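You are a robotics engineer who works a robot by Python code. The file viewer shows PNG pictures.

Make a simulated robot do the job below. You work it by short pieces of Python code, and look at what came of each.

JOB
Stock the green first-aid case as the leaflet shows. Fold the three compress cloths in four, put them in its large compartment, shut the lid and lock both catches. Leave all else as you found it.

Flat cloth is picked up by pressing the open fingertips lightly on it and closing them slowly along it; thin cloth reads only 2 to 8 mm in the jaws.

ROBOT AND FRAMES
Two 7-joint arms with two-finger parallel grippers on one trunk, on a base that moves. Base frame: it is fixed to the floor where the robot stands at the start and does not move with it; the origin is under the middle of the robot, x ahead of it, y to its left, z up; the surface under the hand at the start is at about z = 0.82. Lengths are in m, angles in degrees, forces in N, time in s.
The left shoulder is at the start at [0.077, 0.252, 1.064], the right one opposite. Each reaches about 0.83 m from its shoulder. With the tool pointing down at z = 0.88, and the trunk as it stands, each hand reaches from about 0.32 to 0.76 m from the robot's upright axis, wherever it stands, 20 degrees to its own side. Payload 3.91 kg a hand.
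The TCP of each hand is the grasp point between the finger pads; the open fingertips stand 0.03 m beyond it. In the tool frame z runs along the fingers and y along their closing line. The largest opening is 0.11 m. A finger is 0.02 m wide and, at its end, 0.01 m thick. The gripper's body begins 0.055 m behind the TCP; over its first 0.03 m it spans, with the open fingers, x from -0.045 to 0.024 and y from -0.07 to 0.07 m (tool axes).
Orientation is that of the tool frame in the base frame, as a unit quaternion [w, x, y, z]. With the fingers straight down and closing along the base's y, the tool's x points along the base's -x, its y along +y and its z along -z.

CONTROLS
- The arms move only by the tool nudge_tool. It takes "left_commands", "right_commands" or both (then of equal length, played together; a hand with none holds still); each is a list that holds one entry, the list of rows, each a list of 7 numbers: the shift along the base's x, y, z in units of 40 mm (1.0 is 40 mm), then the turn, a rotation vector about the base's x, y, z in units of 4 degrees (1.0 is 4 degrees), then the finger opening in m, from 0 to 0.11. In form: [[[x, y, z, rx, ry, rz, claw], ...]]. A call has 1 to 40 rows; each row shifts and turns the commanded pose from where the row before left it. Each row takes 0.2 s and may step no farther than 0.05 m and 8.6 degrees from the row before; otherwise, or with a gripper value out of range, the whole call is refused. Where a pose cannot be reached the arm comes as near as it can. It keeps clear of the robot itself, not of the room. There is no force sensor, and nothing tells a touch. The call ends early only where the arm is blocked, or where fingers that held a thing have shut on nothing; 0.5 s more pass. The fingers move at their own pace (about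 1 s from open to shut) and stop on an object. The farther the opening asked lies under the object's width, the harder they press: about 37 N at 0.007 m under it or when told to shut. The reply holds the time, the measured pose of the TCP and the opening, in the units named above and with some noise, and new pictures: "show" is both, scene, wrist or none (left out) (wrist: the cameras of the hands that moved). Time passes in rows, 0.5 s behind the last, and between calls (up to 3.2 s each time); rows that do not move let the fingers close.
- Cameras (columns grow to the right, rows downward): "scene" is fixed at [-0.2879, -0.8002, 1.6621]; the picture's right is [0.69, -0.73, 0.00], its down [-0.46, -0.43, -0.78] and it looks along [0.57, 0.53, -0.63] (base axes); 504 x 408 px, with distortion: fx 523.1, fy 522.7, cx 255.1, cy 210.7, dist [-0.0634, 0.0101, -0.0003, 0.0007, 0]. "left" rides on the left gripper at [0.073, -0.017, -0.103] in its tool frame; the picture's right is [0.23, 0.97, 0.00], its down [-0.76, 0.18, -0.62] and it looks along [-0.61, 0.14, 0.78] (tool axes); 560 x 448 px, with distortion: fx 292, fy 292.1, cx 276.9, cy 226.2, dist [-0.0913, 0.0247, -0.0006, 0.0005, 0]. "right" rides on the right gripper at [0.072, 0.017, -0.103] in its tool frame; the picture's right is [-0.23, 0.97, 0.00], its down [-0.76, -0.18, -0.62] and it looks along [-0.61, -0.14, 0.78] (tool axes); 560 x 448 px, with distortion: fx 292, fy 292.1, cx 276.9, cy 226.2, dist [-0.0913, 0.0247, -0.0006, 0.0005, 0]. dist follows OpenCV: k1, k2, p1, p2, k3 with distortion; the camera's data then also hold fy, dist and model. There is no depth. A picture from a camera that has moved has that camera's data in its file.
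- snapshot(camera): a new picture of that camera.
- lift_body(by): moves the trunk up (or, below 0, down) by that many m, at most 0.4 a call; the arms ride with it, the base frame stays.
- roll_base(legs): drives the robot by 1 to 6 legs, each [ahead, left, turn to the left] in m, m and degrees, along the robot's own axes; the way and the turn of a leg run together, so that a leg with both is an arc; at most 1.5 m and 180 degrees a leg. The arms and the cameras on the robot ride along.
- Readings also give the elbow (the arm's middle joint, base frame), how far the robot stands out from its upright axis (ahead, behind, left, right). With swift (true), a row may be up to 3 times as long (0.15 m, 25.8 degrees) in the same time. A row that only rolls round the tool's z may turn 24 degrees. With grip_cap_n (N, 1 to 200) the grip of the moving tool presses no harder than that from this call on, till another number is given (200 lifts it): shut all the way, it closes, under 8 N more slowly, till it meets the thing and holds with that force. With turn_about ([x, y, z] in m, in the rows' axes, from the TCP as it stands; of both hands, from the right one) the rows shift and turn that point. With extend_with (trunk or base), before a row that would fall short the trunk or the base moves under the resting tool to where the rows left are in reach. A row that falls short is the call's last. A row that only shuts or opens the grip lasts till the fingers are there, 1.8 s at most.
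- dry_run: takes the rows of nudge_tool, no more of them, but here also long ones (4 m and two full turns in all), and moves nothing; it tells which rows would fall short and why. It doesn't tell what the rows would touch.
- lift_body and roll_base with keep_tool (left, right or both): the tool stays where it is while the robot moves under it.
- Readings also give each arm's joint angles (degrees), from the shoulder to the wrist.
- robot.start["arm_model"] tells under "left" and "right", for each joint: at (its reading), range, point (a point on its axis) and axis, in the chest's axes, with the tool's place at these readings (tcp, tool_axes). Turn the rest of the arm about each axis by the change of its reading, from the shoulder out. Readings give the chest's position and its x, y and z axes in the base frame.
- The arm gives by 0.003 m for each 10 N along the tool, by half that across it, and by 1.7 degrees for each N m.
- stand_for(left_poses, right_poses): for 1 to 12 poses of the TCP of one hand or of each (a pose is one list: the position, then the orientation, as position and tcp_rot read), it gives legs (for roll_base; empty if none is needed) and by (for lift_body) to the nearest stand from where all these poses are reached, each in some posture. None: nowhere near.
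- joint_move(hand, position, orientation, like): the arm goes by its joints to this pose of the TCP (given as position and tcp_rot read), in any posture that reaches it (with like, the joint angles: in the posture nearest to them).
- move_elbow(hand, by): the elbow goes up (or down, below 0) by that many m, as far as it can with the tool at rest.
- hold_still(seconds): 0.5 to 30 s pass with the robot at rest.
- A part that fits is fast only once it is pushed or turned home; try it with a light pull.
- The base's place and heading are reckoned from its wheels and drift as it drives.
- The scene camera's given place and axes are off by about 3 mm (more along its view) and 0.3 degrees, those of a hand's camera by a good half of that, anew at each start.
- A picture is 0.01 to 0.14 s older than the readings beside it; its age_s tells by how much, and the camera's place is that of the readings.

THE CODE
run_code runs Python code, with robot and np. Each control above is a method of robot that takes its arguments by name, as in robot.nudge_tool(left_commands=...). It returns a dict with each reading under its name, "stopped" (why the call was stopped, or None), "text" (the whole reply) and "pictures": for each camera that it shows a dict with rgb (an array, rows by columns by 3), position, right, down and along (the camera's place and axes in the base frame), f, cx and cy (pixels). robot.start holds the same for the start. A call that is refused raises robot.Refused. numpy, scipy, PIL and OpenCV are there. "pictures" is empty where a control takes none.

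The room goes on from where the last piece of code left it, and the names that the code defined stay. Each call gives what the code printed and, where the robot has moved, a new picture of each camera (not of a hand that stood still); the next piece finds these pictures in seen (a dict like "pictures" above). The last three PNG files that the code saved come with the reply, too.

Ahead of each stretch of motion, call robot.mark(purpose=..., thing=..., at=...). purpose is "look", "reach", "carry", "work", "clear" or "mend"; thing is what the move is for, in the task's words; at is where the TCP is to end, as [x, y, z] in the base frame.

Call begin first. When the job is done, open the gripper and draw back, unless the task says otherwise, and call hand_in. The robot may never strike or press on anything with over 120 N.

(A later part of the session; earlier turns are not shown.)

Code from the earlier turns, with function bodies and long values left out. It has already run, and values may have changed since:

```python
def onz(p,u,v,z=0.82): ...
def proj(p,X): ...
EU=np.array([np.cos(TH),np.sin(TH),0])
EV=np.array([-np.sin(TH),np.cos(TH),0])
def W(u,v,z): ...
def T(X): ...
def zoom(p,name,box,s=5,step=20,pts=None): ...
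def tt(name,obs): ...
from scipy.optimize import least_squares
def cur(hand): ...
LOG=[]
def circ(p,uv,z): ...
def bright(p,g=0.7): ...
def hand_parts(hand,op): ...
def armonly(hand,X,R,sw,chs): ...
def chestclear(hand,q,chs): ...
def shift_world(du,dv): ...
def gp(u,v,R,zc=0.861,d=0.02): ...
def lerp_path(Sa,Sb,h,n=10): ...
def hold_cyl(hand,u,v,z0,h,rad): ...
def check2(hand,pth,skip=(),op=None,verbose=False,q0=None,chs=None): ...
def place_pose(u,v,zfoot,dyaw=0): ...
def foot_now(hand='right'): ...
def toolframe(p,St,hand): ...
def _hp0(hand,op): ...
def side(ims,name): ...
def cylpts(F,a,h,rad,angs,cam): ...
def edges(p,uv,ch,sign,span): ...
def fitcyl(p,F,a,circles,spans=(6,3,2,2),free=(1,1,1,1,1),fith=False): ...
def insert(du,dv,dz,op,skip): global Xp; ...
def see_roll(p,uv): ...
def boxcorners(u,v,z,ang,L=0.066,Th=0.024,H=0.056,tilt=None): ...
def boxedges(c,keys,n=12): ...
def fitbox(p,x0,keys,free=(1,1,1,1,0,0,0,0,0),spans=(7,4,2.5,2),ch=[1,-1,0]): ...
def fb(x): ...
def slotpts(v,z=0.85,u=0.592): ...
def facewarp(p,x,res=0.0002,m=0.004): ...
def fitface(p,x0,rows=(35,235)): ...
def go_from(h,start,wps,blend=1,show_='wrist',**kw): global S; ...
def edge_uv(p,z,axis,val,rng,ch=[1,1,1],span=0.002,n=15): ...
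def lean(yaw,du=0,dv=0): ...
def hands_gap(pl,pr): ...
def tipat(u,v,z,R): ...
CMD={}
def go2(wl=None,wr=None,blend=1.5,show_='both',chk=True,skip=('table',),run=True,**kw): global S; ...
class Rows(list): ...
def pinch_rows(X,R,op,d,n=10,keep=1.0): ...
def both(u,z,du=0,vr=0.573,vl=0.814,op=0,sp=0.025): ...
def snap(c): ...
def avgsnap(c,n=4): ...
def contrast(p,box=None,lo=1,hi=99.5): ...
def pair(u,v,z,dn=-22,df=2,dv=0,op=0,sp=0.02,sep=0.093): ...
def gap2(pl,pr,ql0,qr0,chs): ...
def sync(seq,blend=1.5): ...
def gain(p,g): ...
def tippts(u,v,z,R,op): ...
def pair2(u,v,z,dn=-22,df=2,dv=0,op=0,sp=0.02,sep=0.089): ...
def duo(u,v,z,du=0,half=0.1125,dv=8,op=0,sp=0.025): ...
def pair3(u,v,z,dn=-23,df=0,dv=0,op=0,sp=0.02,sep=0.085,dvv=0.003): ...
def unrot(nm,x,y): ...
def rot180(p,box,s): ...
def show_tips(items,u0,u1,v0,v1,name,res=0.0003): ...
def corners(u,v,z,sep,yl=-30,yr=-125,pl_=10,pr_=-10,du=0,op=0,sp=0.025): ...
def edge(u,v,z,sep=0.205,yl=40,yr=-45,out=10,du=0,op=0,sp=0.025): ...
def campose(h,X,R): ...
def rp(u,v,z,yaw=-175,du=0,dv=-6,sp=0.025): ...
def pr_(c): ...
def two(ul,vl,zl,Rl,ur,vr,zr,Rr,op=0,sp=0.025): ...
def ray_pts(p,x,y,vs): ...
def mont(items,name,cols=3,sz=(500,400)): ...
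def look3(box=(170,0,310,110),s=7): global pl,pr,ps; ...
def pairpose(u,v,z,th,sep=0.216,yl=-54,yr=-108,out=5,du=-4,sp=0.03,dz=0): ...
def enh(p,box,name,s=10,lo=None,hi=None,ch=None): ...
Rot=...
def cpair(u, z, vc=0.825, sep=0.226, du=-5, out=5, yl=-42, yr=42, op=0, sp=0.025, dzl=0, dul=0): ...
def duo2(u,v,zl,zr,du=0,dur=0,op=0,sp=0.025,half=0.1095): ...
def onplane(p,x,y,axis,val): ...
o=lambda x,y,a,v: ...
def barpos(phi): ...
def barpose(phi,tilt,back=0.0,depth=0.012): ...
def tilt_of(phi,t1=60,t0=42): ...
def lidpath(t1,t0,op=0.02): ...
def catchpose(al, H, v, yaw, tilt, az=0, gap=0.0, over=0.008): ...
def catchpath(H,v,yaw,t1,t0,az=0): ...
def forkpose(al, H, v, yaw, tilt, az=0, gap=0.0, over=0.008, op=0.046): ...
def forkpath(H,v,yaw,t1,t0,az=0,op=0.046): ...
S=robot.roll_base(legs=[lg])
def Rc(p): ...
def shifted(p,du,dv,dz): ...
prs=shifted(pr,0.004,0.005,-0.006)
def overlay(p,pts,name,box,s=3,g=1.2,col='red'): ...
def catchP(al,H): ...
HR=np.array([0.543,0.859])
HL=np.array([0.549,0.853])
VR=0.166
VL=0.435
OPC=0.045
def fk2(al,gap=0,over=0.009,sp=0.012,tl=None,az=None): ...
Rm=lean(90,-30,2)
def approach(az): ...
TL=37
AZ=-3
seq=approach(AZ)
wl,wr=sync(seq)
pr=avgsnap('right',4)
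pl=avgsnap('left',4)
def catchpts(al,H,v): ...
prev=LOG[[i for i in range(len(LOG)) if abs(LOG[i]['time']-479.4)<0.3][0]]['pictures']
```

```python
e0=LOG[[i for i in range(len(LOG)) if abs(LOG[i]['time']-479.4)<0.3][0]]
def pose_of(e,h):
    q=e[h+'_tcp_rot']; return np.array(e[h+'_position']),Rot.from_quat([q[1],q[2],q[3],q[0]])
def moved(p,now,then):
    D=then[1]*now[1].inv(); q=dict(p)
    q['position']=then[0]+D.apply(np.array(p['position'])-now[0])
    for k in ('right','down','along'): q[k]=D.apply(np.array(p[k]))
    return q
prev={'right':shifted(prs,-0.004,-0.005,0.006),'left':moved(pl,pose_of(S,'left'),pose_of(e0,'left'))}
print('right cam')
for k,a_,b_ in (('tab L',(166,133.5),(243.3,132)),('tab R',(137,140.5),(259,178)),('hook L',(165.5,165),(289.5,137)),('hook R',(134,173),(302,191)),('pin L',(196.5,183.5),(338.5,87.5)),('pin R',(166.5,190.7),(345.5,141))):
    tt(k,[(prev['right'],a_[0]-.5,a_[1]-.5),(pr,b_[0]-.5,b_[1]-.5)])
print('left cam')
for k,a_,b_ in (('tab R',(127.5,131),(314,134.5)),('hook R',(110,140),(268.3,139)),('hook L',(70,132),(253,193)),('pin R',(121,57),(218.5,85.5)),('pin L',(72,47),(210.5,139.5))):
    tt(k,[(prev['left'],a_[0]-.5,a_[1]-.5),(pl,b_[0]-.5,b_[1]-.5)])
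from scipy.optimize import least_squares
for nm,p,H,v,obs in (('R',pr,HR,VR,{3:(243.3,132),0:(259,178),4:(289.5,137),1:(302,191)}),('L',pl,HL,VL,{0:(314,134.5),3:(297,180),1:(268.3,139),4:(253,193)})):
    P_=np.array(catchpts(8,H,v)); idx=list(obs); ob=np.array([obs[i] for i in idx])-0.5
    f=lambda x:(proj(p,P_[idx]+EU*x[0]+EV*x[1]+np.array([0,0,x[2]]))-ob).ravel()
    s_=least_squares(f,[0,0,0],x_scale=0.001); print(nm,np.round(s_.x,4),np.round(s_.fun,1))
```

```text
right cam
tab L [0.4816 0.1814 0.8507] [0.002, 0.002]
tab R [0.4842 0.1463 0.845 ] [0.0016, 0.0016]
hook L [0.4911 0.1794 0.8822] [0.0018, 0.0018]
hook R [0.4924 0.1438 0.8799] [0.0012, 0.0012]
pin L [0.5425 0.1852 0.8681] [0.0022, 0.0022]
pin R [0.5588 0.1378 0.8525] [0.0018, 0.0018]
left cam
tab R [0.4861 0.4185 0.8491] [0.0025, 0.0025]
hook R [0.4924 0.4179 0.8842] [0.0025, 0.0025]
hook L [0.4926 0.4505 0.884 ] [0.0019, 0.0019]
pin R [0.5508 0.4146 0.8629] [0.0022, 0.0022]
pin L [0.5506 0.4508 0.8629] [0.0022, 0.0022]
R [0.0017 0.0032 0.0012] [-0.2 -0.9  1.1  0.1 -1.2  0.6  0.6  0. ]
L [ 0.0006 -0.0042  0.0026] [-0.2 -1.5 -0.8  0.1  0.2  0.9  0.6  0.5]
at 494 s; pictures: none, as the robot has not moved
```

```python
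HR=np.array([0.5445,0.8585]); HL=np.array([0.550,0.854]); VR=0.166; VL=0.434
seq=[fk2(8,0.005,0.011,0.012),fk2(13,0,0.011,0.007),fk2(28,0,0.010,0.01),fk2(43,0,0.009,0.01),fk2(57,0,0.008,0.009),fk2(70,0,0.007,0.007)]
wl,wr=sync(seq,blend=0.8)
robot.mark(purpose='work',thing='catches of the first-aid case',at=[float(x) for x in wr[-1][0]])
r=go2(wl,wr,blend=0.8,skip=('lid','handle','catchL','catchR'))
pr=avgsnap('right',4); pl=avgsnap('left',4)
overlay(pr,catchpts(70,HR,VR),'z1.png',(160,10,460,270),s=4,g=1.2)
overlay(pl,catchpts(70,HL,VL),'z2.png',(100,10,400,270),s=4,g=1.3)
```

```text
left rows 13 end sw 9 limit margins [ 80.  52.  28.  16.   5.  27. 145.] min clear [((0.011, 'fing', 'wallF'), 4), ((0.011, 'fing', 'wallF'), 5), ((0.012, 'fing', 'table'), 3)]
right rows 13 end sw 15 limit margins [ 75.  57.  22.  12.   3.  31. 143.] min clear [((0.016, 'fing', 'table'), 3), ((0.016, 'fing', 'wallF'), 4), ((0.018, 'fing', 'wallF'), 5)]
hands gap (0.044, 'cam', 'cam') at 0 end (0.045, 'cam', 'cam')
left err mm [-1.  -1.1  0.6] deg 0.27
right err mm [-0.4 -0.1 -0. ] deg 0.09
t 497.0 stopped None | base uv [0.1214 0.3194] head -0.3 out [0.44, 0.28, 0.47, 0.5] chest [0.1087 0.3187 1.2577]
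  left [0.5202 0.4332 0.9346] ypr [ 93.2  -0.1 -36.9] open 0.0462 elb [0.424 0.715 1.194] [89.3, 30.5, -113.6, 123.8, -149.8, 82.4, 20.6]
  right [0.5153 0.1657 0.9385] ypr [-93.   -0.1  37. ] open 0.0449 elb [ 0.411 -0.108  1.221] [94.9, 36.0, -120.3, 128.0, -151.0, 77.8, 22.3]
at 497 s; pictures: scene, right, left, z1.png, z2.png
```

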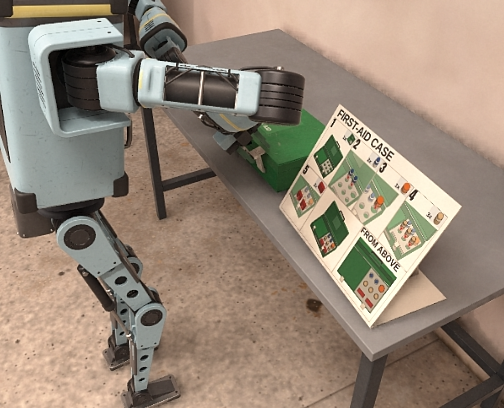

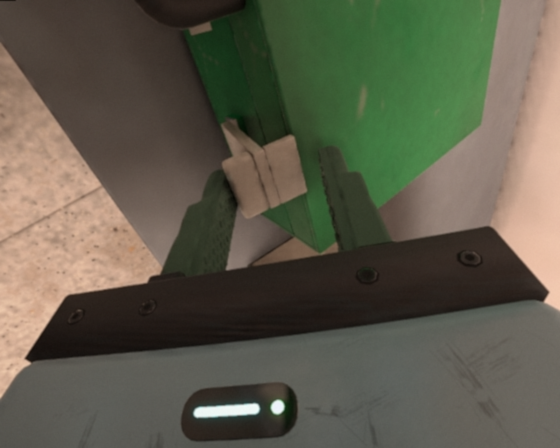

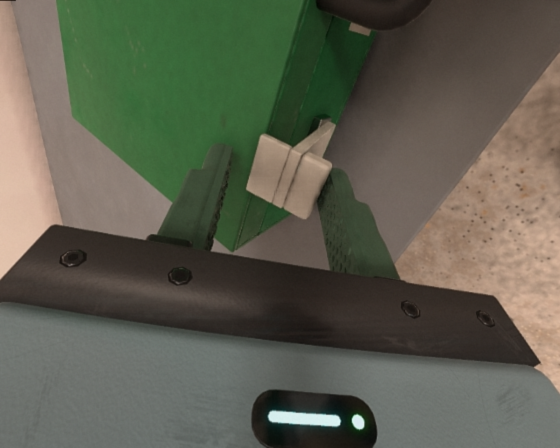

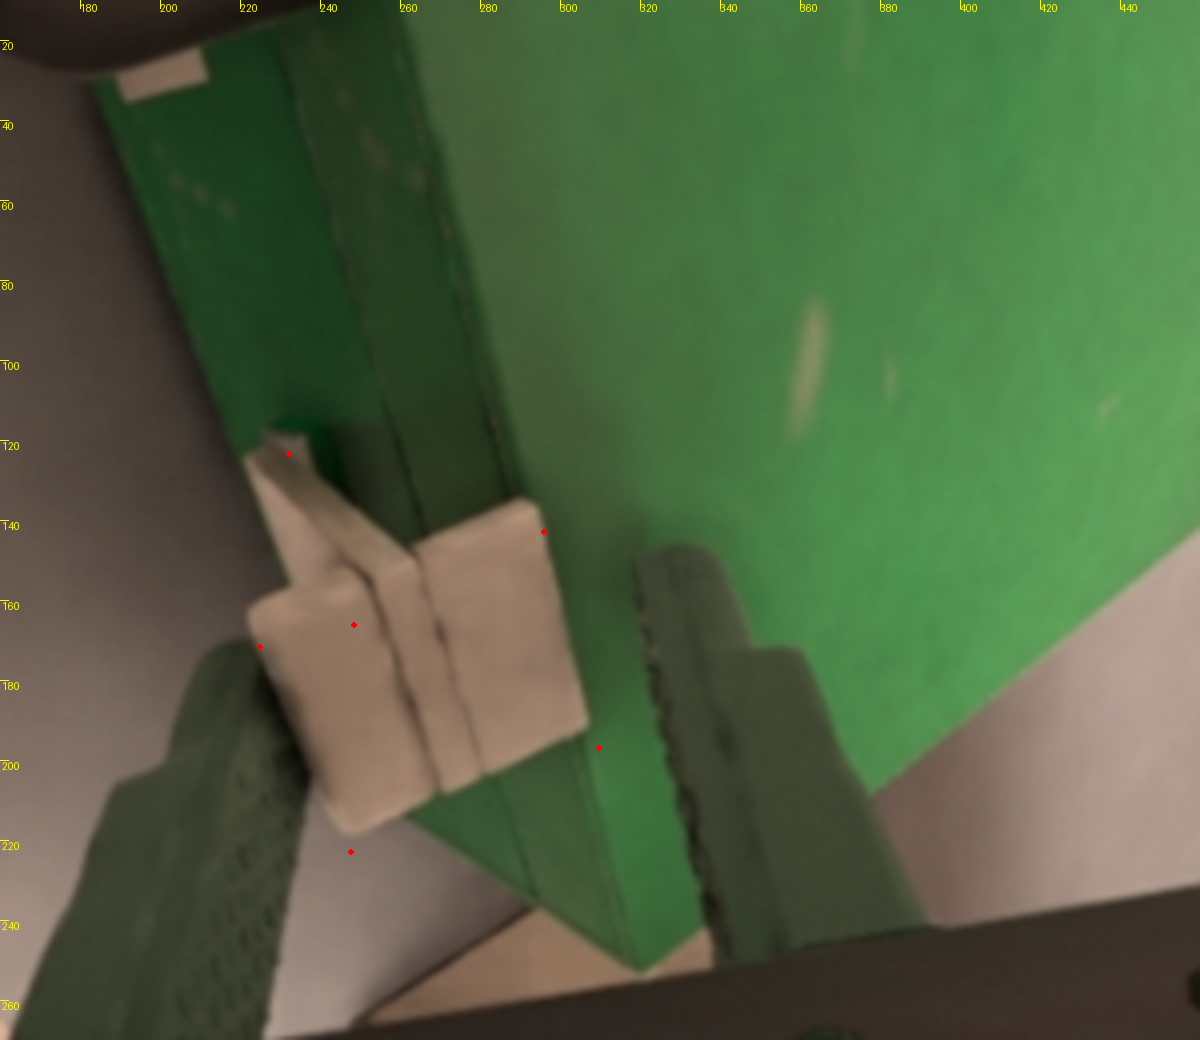

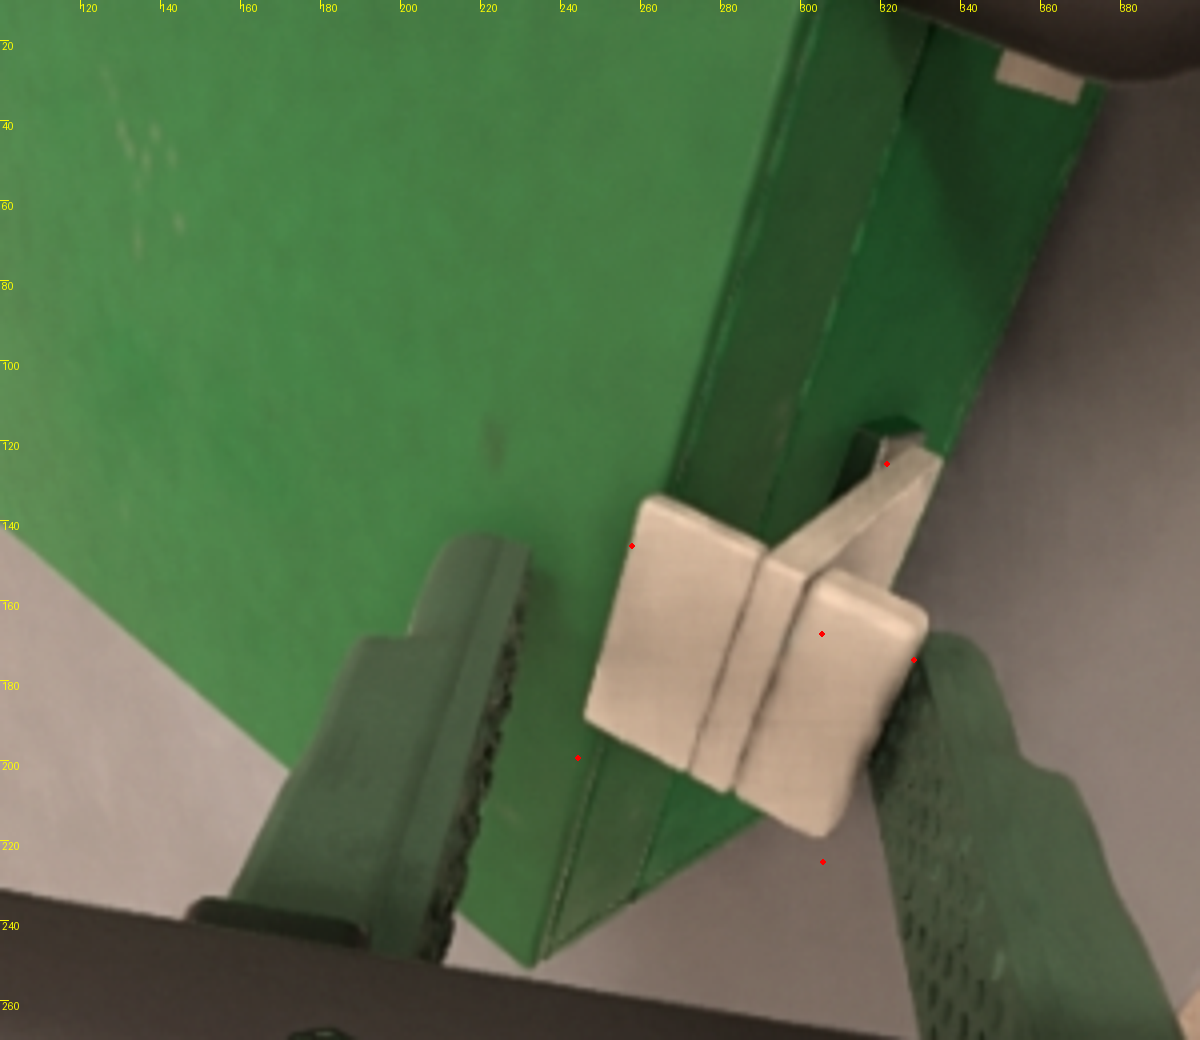

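```python
seq=[fk2(78,0,0.009,0.005),fk2(85,0,0.009,0.004),fk2(90.5,0,0.009,0.003)]
wl,wr=sync(seq,blend=0.8)
robot.mark(purpose='work',thing='catches of the first-aid case',at=[float(x) for x in wr[-1][0]])
r=go2(wl,wr,blend=0.8,skip=('lid','handle','catchL','catchR'))
pr=avgsnap('right',4); pl=avgsnap('left',4); ps=avgsnap('scene',4)
overlay(pr,catchpts(90,HR,VR),'z1.png',(160,40,420,270),s=4,g=1.3)
overlay(pl,catchpts(90,HL,VL),'z2.png',(140,40,400,270),s=4,g=1.3)
zoom(gain(ps,1.2),'z.png',(220,110,320,200),s=9,step=10)
```

```text
left rows 7 end sw 9 limit margins [ 79.  54.  33.  21.  14.  33. 152.] min clear [((0.021, 'fing', 'wallF'), 6), ((0.022, 'fing', 'wallF'), 5), ((0.023, 'fing', 'wallF'), 4)]
right rows 7 end sw 15 limit margins [ 74.  59.  27.  16.  13.  37. 150.] min clear [((0.028, 'fing', 'wallF'), 6), ((0.029, 'fing', 'wallF'), 5), ((0.03, 'fing', 'wallF'), 4)]
hands gap (0.045, 'cam', 'cam') at 0 end (0.045, 'cam', 'cam')
left err mm [-2.7 -0.2 -1.2] deg 0.34
right err mm [-2.9  0.9 -1.5] deg 0.63
t 498.7 stopped None | base uv [0.1214 0.3194] head -0.3 out [0.46, 0.28, 0.47, 0.5] chest [0.1084 0.3189 1.2578]
  left [0.5386 0.4341 0.9397] ypr [ 93.    0.1 -36.7] open 0.0471 elb [0.425 0.717 1.2  ] [90.4, 30.7, -112.6, 121.1, -147.6, 80.1, 17.7]
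  right [0.5329 0.1666 0.9439] ypr [-92.7  -0.1  36.5] open 0.0458 elb [ 0.412 -0.108  1.227] [96.1, 36.0, -119.1, 125.3, -148.3, 75.3, 19.5]
at 499 s; pictures: scene, right, left, z1.png, z2.png, z.png
```

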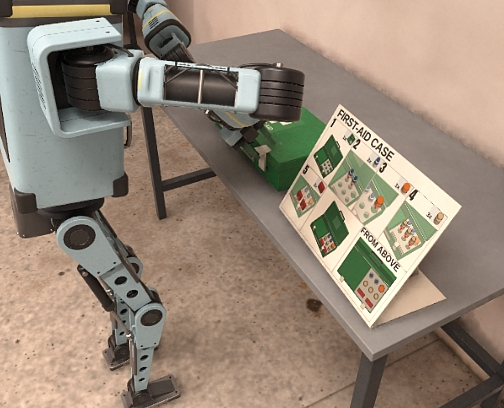

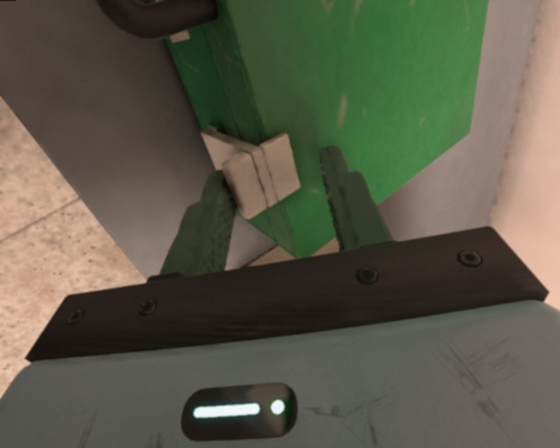

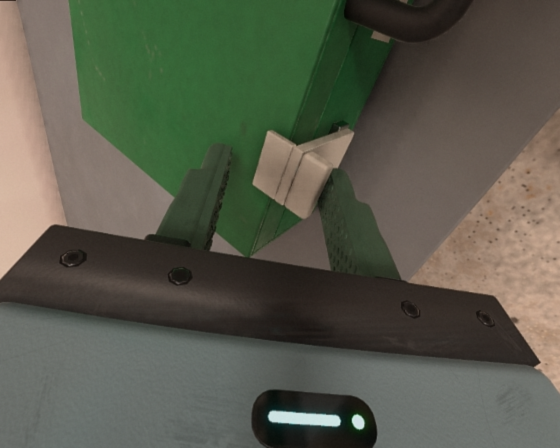

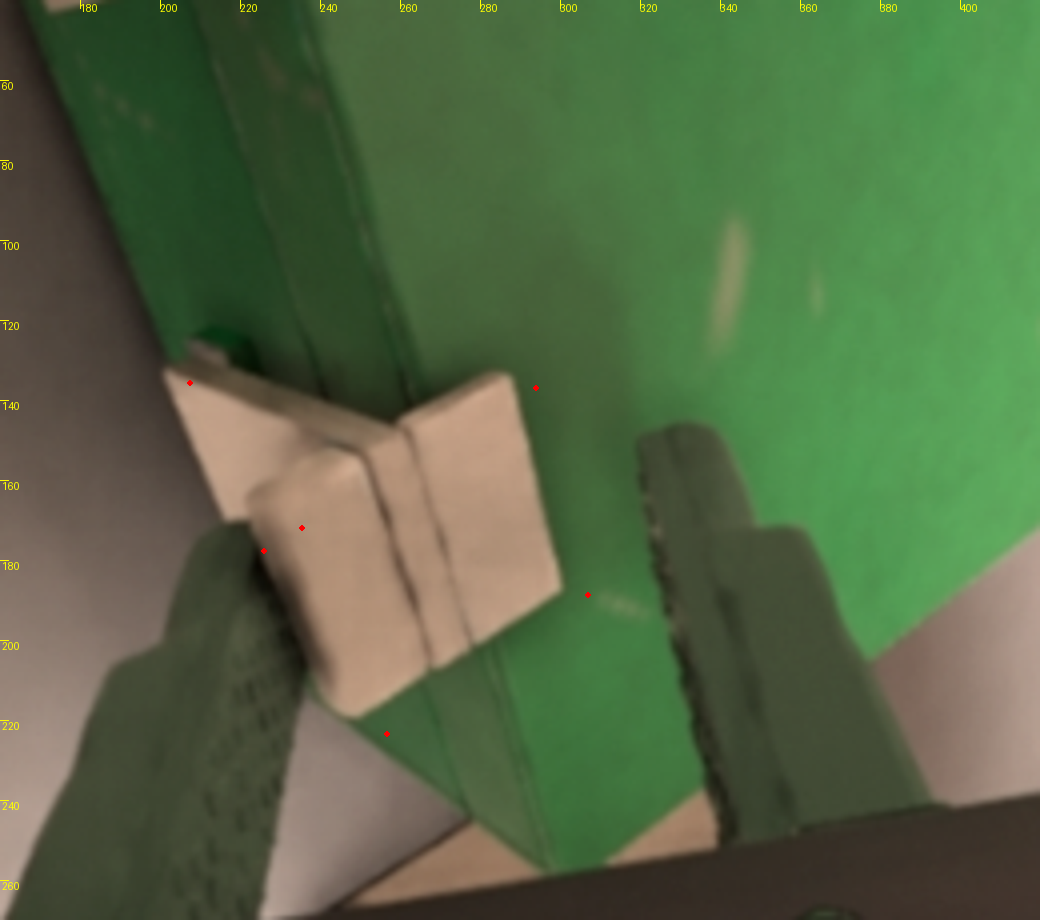

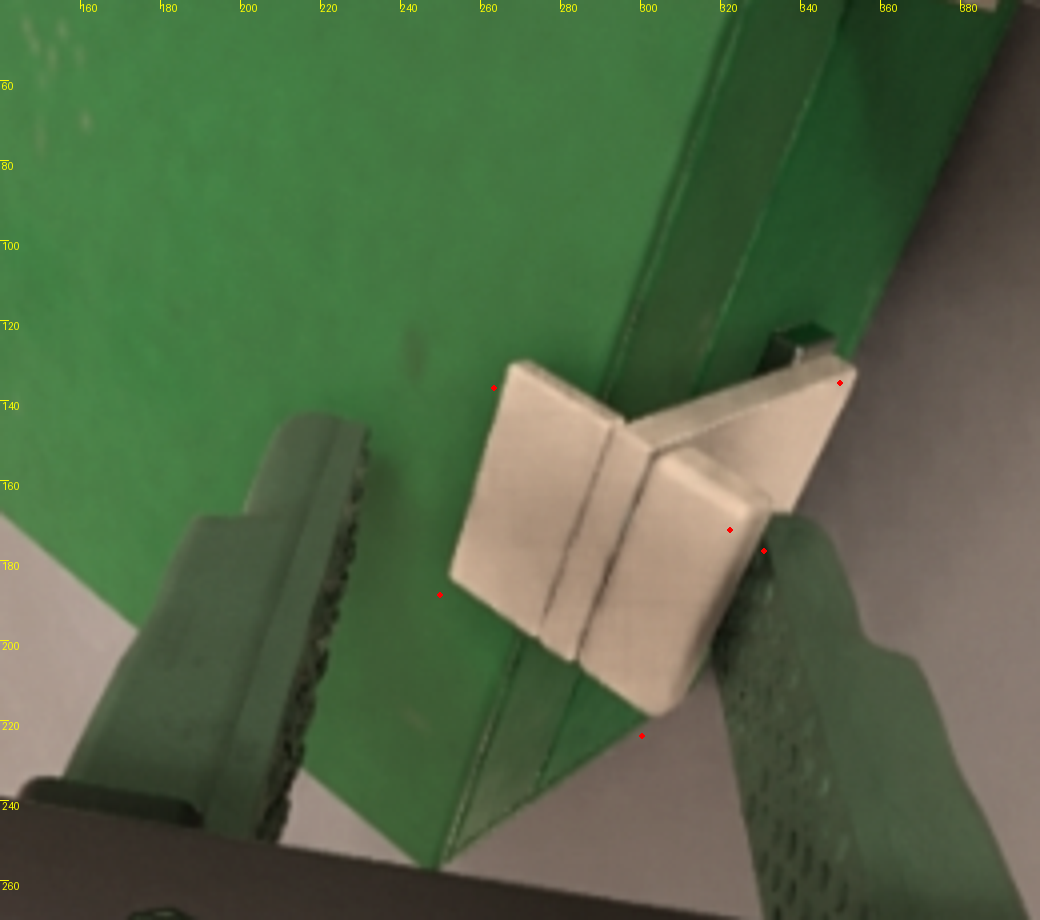

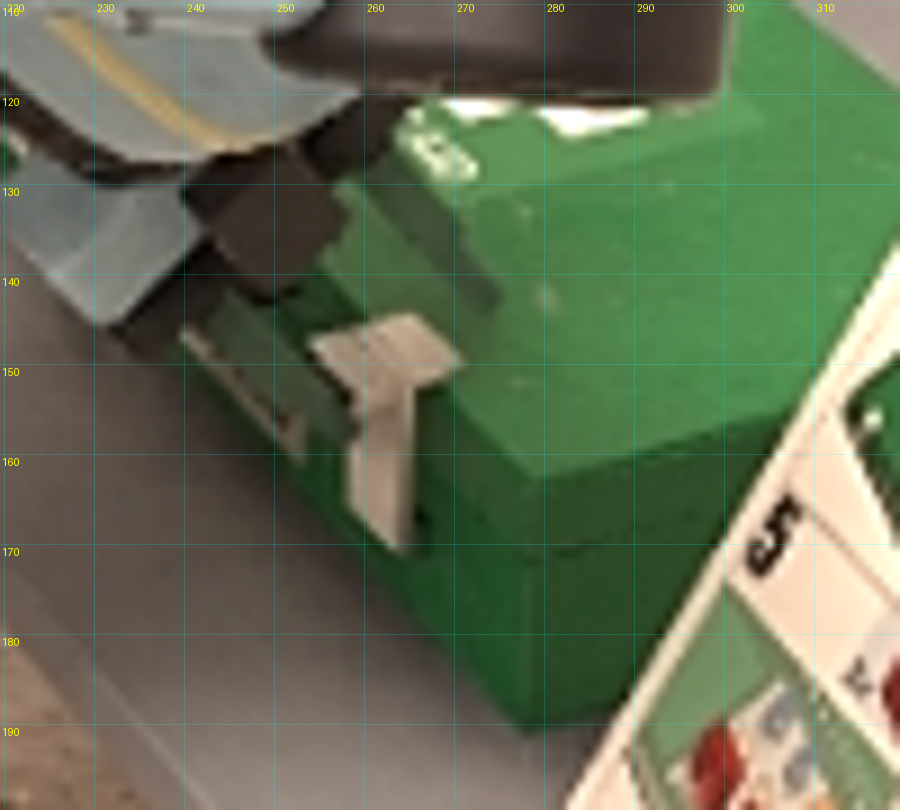

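```python
pr=avgsnap('right',8); pl=avgsnap('left',8); ps=avgsnap('scene',12)
enh(pr,(185,105,325,270),'e1.png',s=7,lo=20,hi=170)
enh(pl,(230,105,370,270),'e2.png',s=7,lo=20,hi=190)
old=LOG[-4]['pictures']['scene'] if 'scene' in LOG[-4]['pictures'] else None
print([round(e['time'],1) for e in LOG[-5:]])
mont([(LOG[-4]['pictures']['scene'],(240,135,310,200),'lid just shut',1.3),(ps,(240,135,310,200),'now',1.3)],'m1.png',cols=2,sz=(700,650))
```

```text
[485.7, 491.2, 494.1, 497.0, 498.7]
at 499 s; pictures: e1.png, e2.png, m1.png
```

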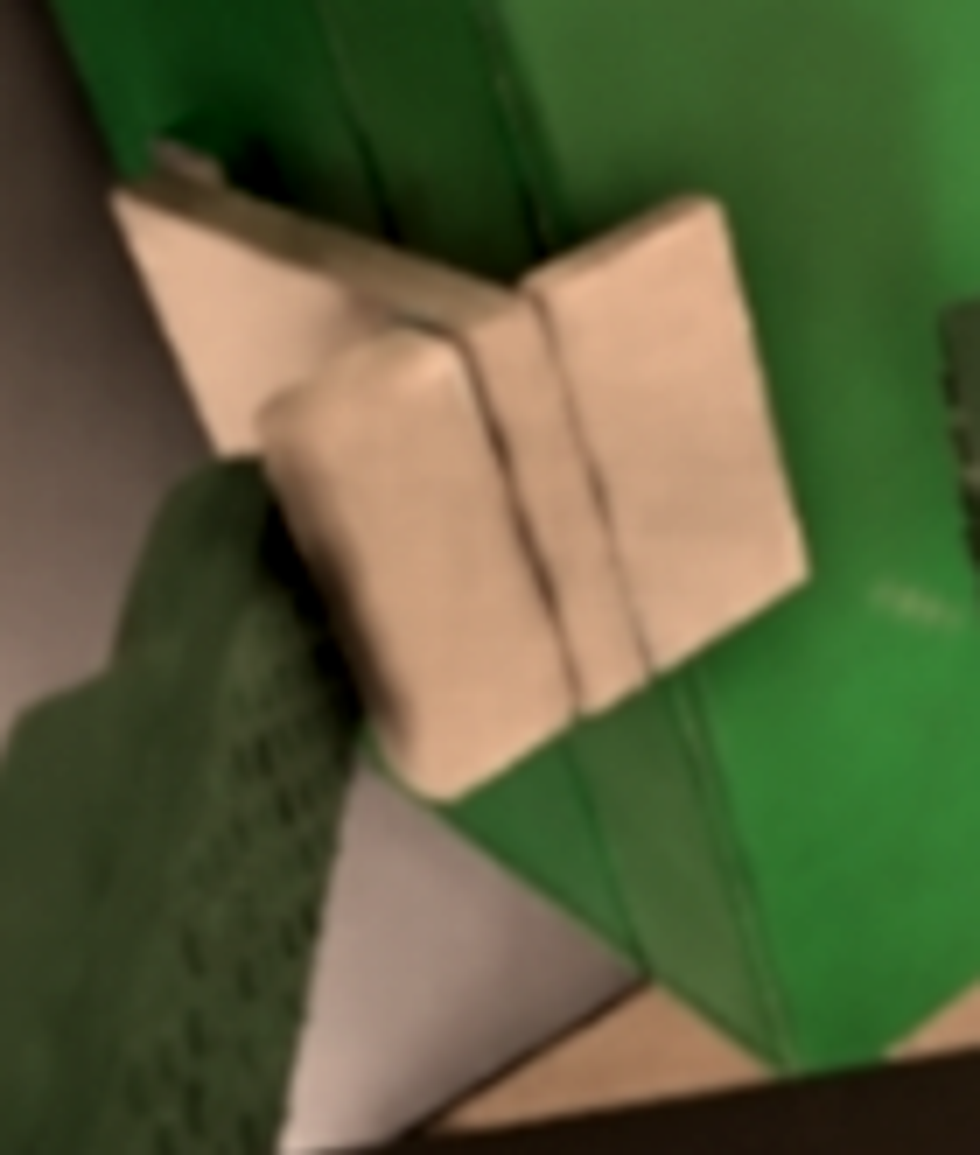

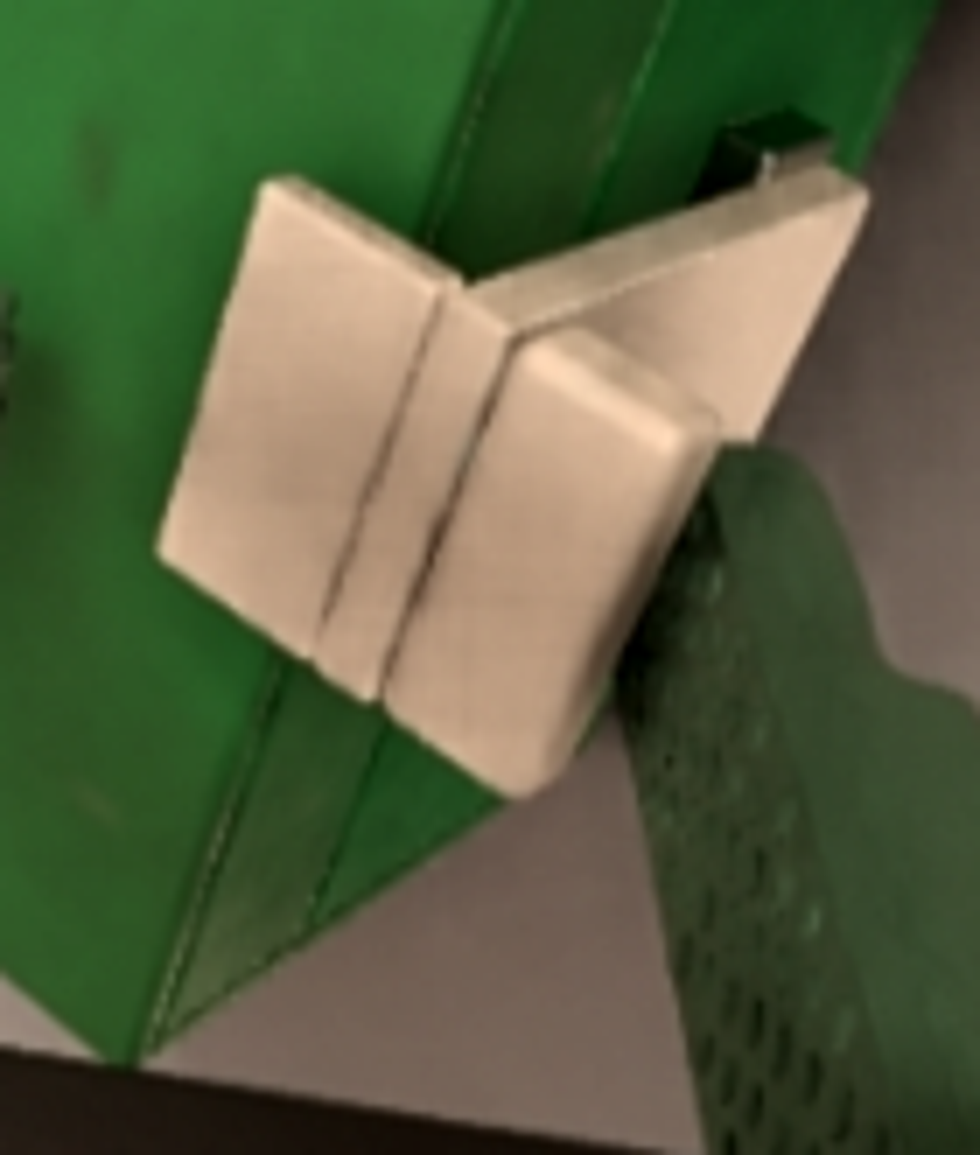

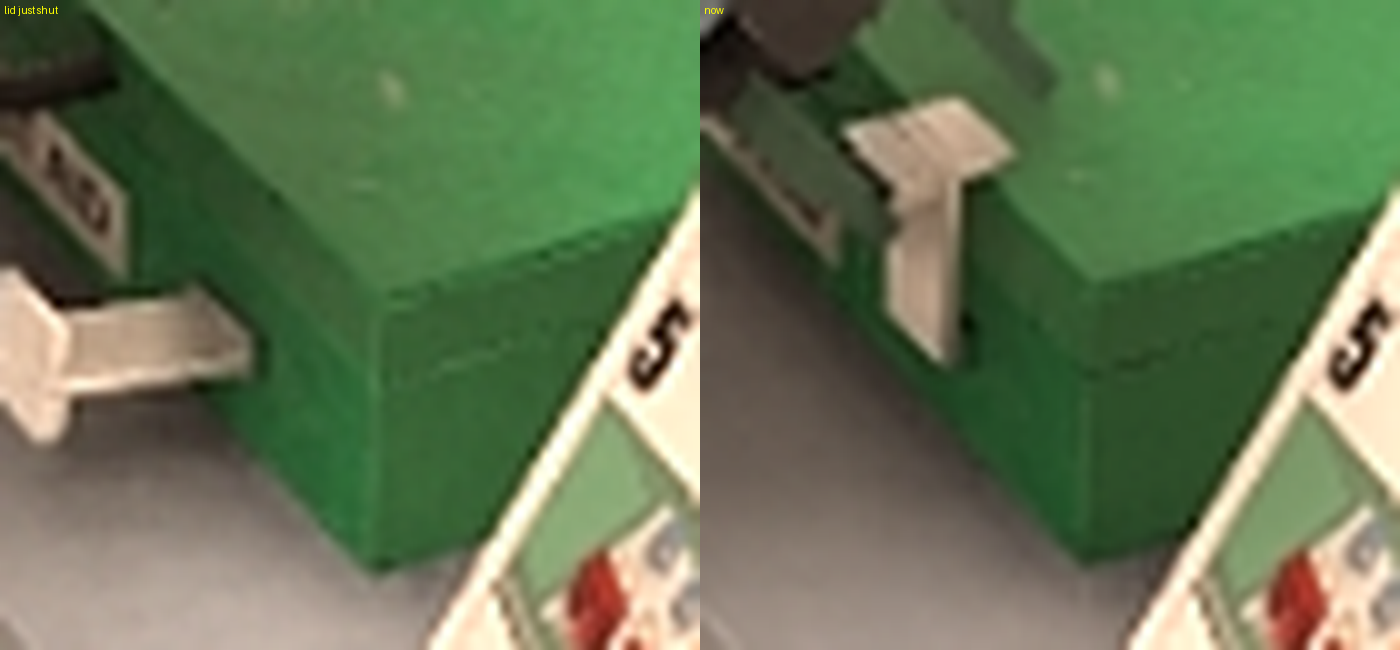

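```python
def onv(p,x,y,v):
    c=np.array(p['position']); 
    # ray through a pixel, cut with the plane v=const
    for z in (0.82,):
        Q=T(onz(p,x,y,z)); P=T(c); d=Q-P
    return P+d*(v-P[1])/d[1]
def ang(p,a,b,v,nm):
    A=onv(p,a[0]-.5,a[1]-.5,v); B=onv(p,b[0]-.5,b[1]-.5,v); d=B-A
    print(nm,np.round(A[[0,2]],4),np.round(B[[0,2]],4),'dir',round(np.degrees(np.arctan2(d[2],d[0])),1),'len',round(np.hypot(d[0],d[2]),4))
cR=lambda x,y:(185+x/7,105+y/7); cL=lambda x,y:(230+x/7,105+y/7)
print('RIGHT')
ang(pr,cR(110,195),cR(465,340),0.185,'arm outer edge')
ang(pr,cR(150,177),cR(520,290),0.185,'arm inner edge')
ang(pr,cR(445,803),cR(810,577),0.153,'T far edge')
ang(pr,cR(545,295),cR(722,203),0.185,'hook near edge')
ang(pr,cR(400,790),cR(785,1072),0.094,'case corner')
ang(pr,cR(890,1052),cR(980,985),0.094,'lid side')
print('LEFT')
ang(pl,cL(868,195),cL(515,335),0.415,'arm outer edge')
ang(pl,cL(828,165),cL(470,288),0.415,'arm inner edge')
ang(pl,cL(515,802),cL(155,552),0.447,'T far edge')
ang(pl,cL(440,287),cL(262,187),0.415,'hook near edge')
ang(pl,cL(505,800),cL(140,1062),0.503,'case corner')
ang(pl,cL(105,1058),cL(0,968),0.503,'lid side')
```

```text
RIGHT
arm outer edge [0.5417 0.8564] [0.5416 0.9192] dir 90.1 len 0.0628
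arm inner edge [0.5456 0.8572] [0.5479 0.9168] dir 87.8 len 0.0596
T far edge [0.5276 0.9183] [0.5624 0.9206] dir 3.7 len 0.035
hook near edge [0.5483 0.9195] [0.5632 0.9209] dir 5.5 len 0.0149
case corner [0.5517 0.8311] [0.5525 0.9083] dir 89.4 len 0.0772
lid side [0.5611 0.9147] [0.5731 0.9152] dir 2.3 len 0.0121
LEFT
arm outer edge [0.5481 0.8548] [0.5484 0.9153] dir 89.8 len 0.0606
arm inner edge [0.5534 0.8526] [0.554  0.9126] dir 89.4 len 0.06
T far edge [0.5351 0.9158] [0.5716 0.9154] dir -0.5 len 0.0365
hook near edge [0.5551 0.9148] [0.5708 0.9154] dir 2.0 len 0.0157
case corner [0.5616 0.8425] [0.5617 0.9105] dir 89.9 len 0.068
lid side [0.5643 0.9129] [0.5791 0.9123] dir -2.1 len 0.0148
at 499 s; pictures: none, as the robot has not moved
```

```python
a_,b_=fk2(90.5,0,0.009)
def back(w,dz,du,op,sp,n=None):
    X,R=w[0],w[1]; o_=(X-R.apply([0,0,dz])+EU*du,R,op,sp)
    return o_ if n is None else o_+(n,)
seq=[(back(a_,0.001,-0.005,0.062,0.01,2),back(b_,0.001,-0.005,0.062,0.01,2)),(back(a_,0.045,-0.008,0.07,0.016),back(b_,0.045,-0.008,0.07,0.016))]
wl,wr=sync(seq)
robot.mark(purpose='clear',thing='catches of the first-aid case',at=[float(x) for x in wr[-1][0]])
r=go2(wl,wr,skip=('lid','handle','catchL','catchR'))
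pr=avgsnap('right',8); pl=avgsnap('left',8); ps=avgsnap('scene',12)
enh(pr,(190,50,360,240),'e1.png',s=6,lo=20,hi=170)
enh(pl,(200,50,370,240),'e2.png',s=6,lo=20,hi=190)
mont([(LOG[-5]['pictures']['scene'],(240,135,310,200),'lid just shut',1.3),(ps,(240,135,310,200),'now',1.3)],'m1.png',cols=2,sz=(700,650))
```

```text
left rows 7 end sw 8 limit margins [ 77.  54.  34.  14.  16.  28. 152.] min clear [((0.022, 'fing', 'wallF'), 0), ((0.024, 'fing', 'wallF'), 1), ((0.028, 'fing', 'wallF'), 2)]
right rows 7 end sw 14 limit margins [ 71.  59.  28.  10.  15.  33. 150.] min clear [((0.029, 'fing', 'wallF'), 0), ((0.03, 'fing', 'wallF'), 1), ((0.035, 'fing', 'wallF'), 2)]
hands gap (0.042, 'cam', 'cam') at 5 end (0.042, 'cam', 'cam')
left err mm [-1.5 -0.6  0.2] deg 0.13
right err mm [-1.1 -0.  -0.2] deg 0.36
t 500.6 stopped None | base uv [0.1214 0.3194] head -0.3 out [0.44, 0.28, 0.47, 0.51] chest [0.1091 0.3186 1.2573]
  left [0.5048 0.4323 0.9771] ypr [ 93.   -0.1 -37. ] open 0.0702 elb [0.426 0.72  1.218] [93.7, 31.4, -111.1, 130.3, -144.7, 86.8, 21.1]
  right [0.4997 0.1671 0.9812] ypr [-92.8  -0.1  37.2] open 0.0686 elb [ 0.411 -0.113  1.245] [99.8, 37.2, -118.0, 134.7, -145.9, 82.2, 22.5]
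at 501 s; pictures: scene, right, left, e1.png, e2.png, m1.png
```

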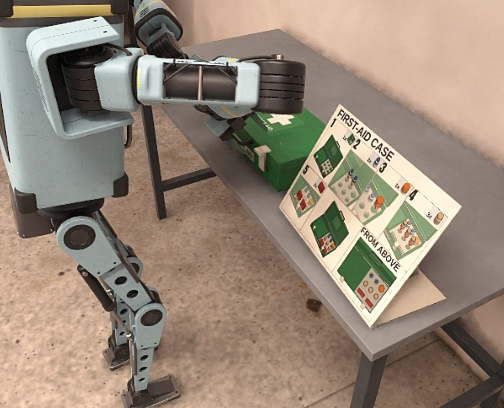

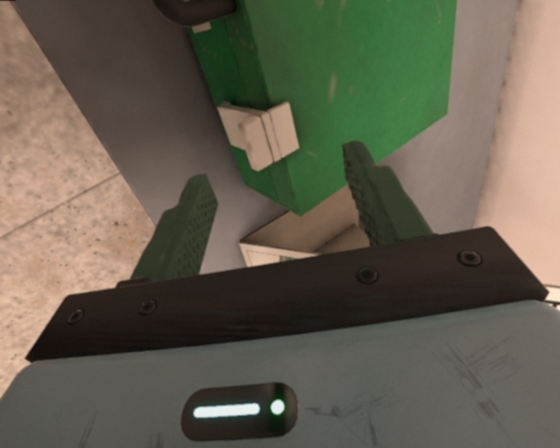

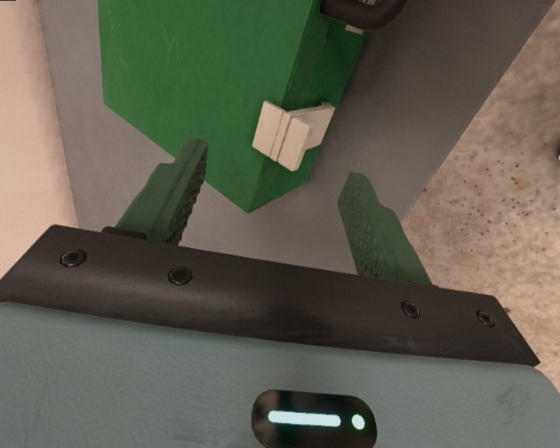

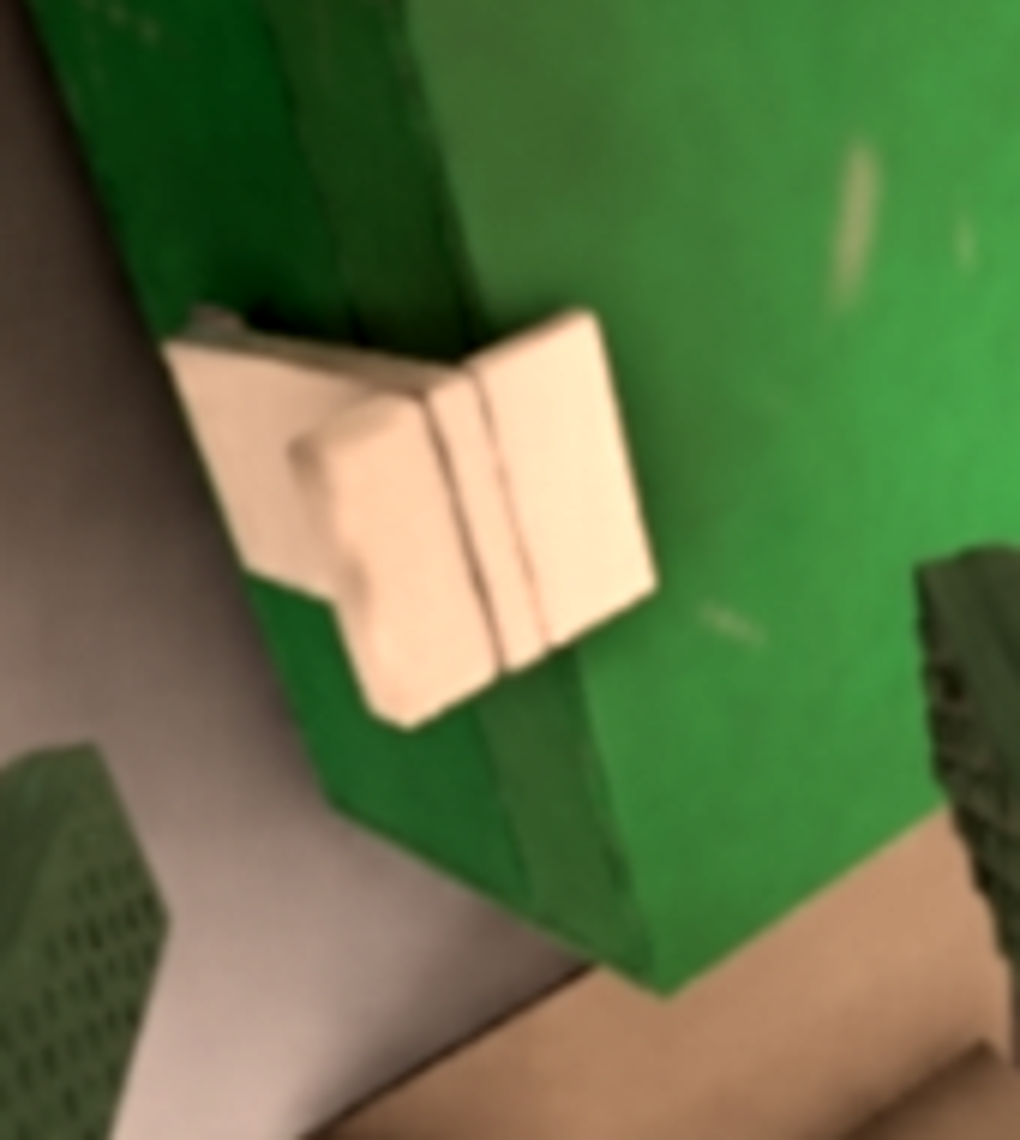

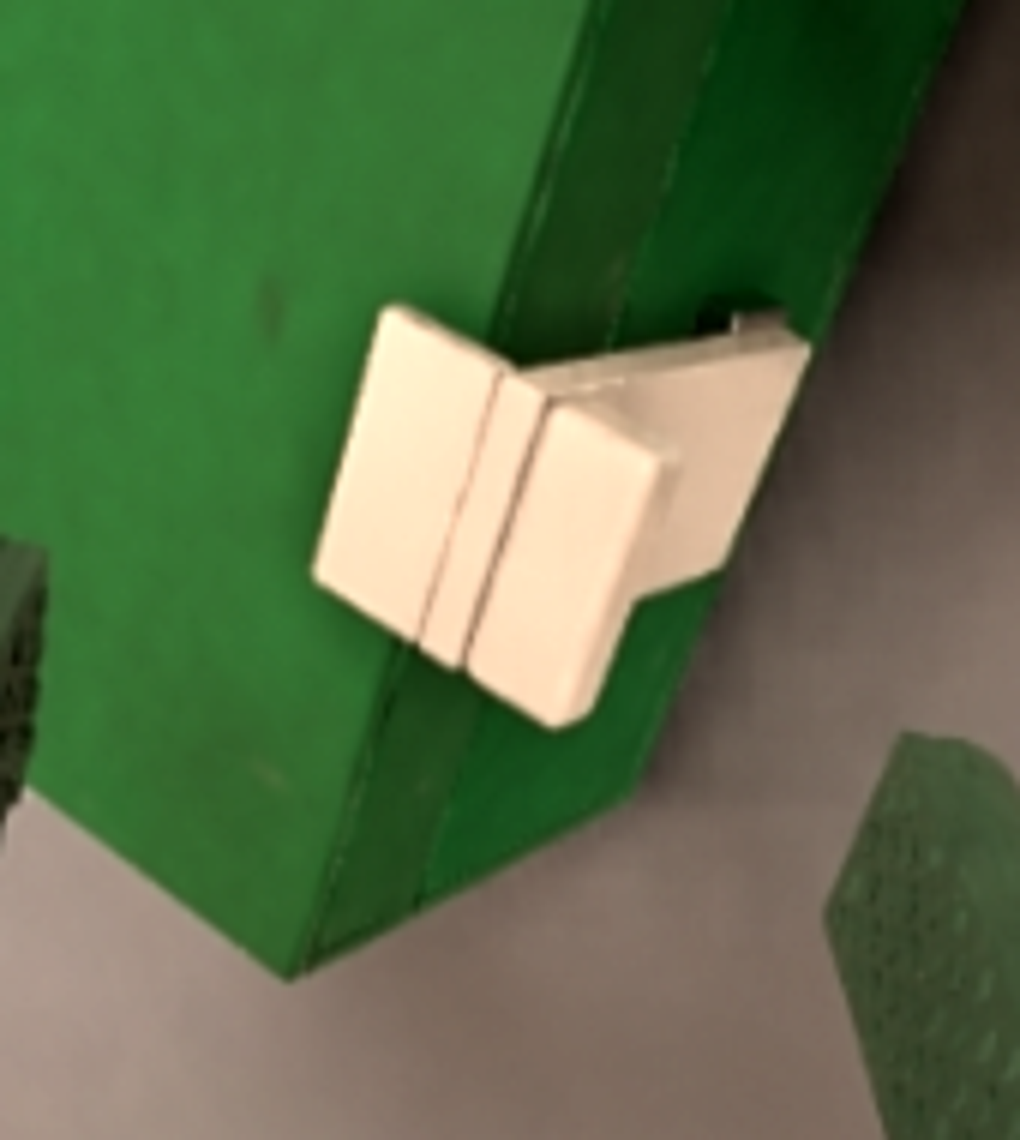

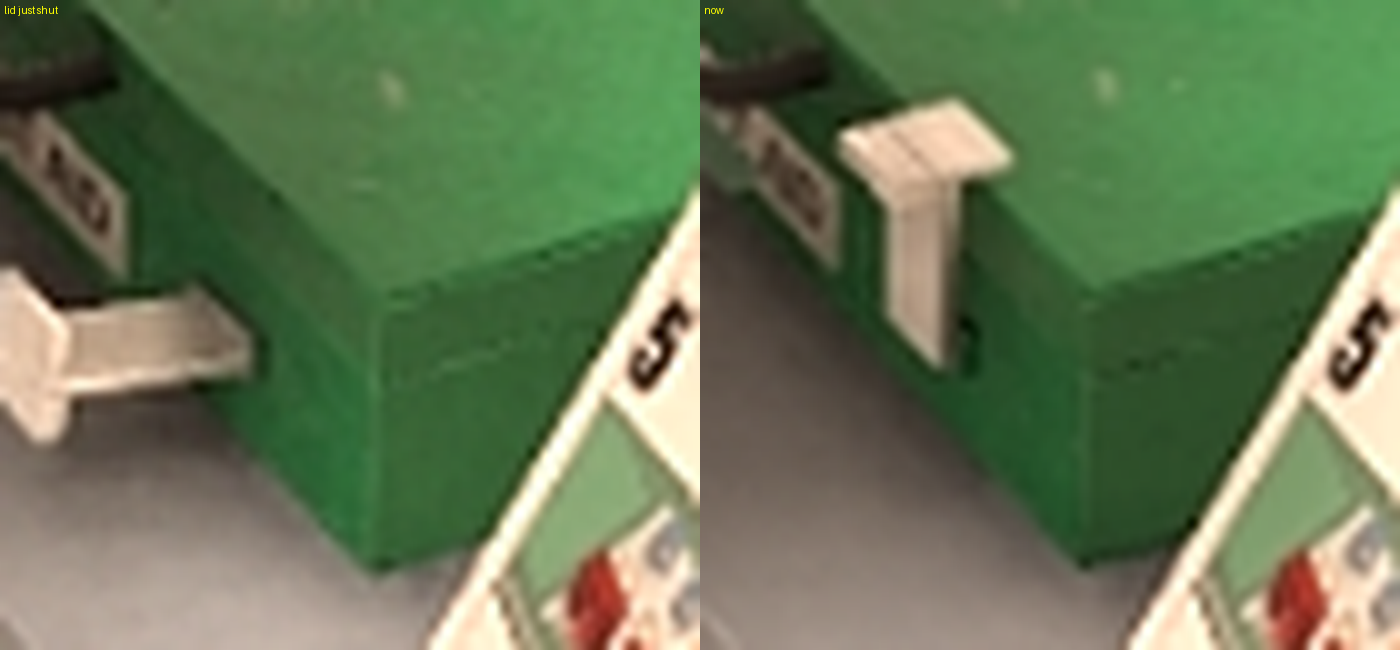

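```python
cR=lambda x,y:(190+x/6,50+y/6); cL=lambda x,y:(200+x/6,50+y/6)
print('RIGHT')
ang(pr,cR(160,344),cR(425,400),0.185,'arm outer edge')
ang(pr,cR(408,731),cR(660,587),0.153,'T far edge')
ang(pr,cR(330,805),cR(665,1000),0.094,'case corner')
ang(pr,cR(665,1000),cR(945,806),0.094,'lid side')
print('LEFT')
ang(pl,cL(811,346),cL(550,399),0.415,'arm outer edge')
ang(pl,cL(555,731),cL(311,576),0.447,'T far edge')
ang(pl,cL(632,800),cL(290,985),0.503,'case corner')
ang(pl,cL(290,985),cL(27,787),0.503,'lid side')
print('case corner shift',o(277.3,192,2,0.82),o(278.5,191.7,2,0.82))
RLe=lean(90,-20,2); RRe=lean(-90,-20,-2)
wl=[(tipat(0.505,0.47,1.045,RLe),RLe,0.08,0.025)]; wr=[(tipat(0.500,0.15,1.05,RRe),RRe,0.08,0.025)]
r=go2(wl,wr,run=False,skip=('lid','handle'))
```

```text
RIGHT
arm outer edge [0.5415 0.8562] [0.5409 0.9188] dir 90.5 len 0.0626
T far edge [0.5272 0.9175] [0.5624 0.92  ] dir 4.2 len 0.0353
case corner [0.5533 0.8211] [0.5521 0.9129] dir 90.7 len 0.0917
lid side [0.5521 0.9129] [0.606  0.9152] dir 2.5 len 0.0539
LEFT
arm outer edge [0.5495 0.8506] [0.5493 0.9121] dir 90.2 len 0.0616
T far edge [0.5355 0.9135] [0.5725 0.913 ] dir -0.7 len 0.037
case corner [0.5611 0.8221] [0.5613 0.9115] dir 89.8 len 0.0893
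lid side [0.5613 0.9115] [0.6147 0.9109] dir -0.6 len 0.0534
case corner shift [0.5626 0.1126 0.82  ] [0.5661 0.1123 0.82  ]
left rows 6 end sw 7 limit margins [ 63.  56.  37.  11.  22.  29. 152.] min clear [((0.043, 'fing', 'catchL'), 0), ((0.063, 'fing', 'catchL'), 1), ((0.086, 'fing', 'catchL'), 2)]
right rows 6 end sw 12 limit margins [ 55.  61.  30.   8.  21.  34. 151.] min clear [((0.047, 'fing', 'catchR'), 0), ((0.067, 'fing', 'catchR'), 1), ((0.091, 'fing', 'catchR'), 2)]
hands gap (0.047, 'cam', 'cam') at 0 end (0.113, 'cam', 'cam')
every row is in reach
at 501 s; pictures: scene
```

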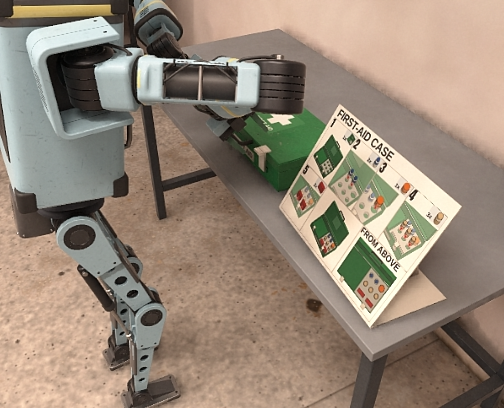

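```python
robot.mark(purpose='clear',thing='first-aid case',at=[float(x) for x in wr[-1][0]])
r=go2(wl,wr,skip=('lid','handle'))
ps=avgsnap('scene',8)
s0=robot.start['pictures']['scene']
mont([(s0,(130,10,490,370),'start',1.1),(ps,(130,10,490,370),'end',1.1)],'m1.png',cols=2,sz=(760,760))
```

```text
left rows 6 end sw 7 limit margins [ 63.  56.  37.  11.  22.  29. 152.] min clear [((0.043, 'fing', 'catchL'), 0), ((0.063, 'fing', 'catchL'), 1), ((0.086, 'fing', 'catchL'), 2)]
right rows 6 end sw 12 limit margins [ 55.  61.  30.   8.  21.  34. 151.] min clear [((0.047, 'fing', 'catchR'), 0), ((0.067, 'fing', 'catchR'), 1), ((0.091, 'fing', 'catchR'), 2)]
hands gap (0.047, 'cam', 'cam') at 0 end (0.113, 'cam', 'cam')
left err mm [-0.2 -1.4  0. ] deg 0.23
right err mm [-0.8  0.4  0.2] deg 0.28
t 502.4 stopped None | base uv [0.1214 0.3194] head -0.3 out [0.43, 0.28, 0.53, 0.55] chest [0.109  0.3188 1.2576]
  left [0.4945 0.4697 1.0732] ypr [ 89.8  -2.1 -19.9] open 0.0792 elb [0.387 0.78  1.287] [106.8, 43.9, -99.5, 132.1, -108.2, 80.8, 0.6]
  right [0.4889 0.1493 1.0784] ypr [-89.9  -2.   20.1] open 0.0807 elb [ 0.371 -0.156  1.315] [114.8, 46.6, -107.2, 134.3, -106.3, 75.8, 0.5]
at 502 s; pictures: scene, right, left, m1.png
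```

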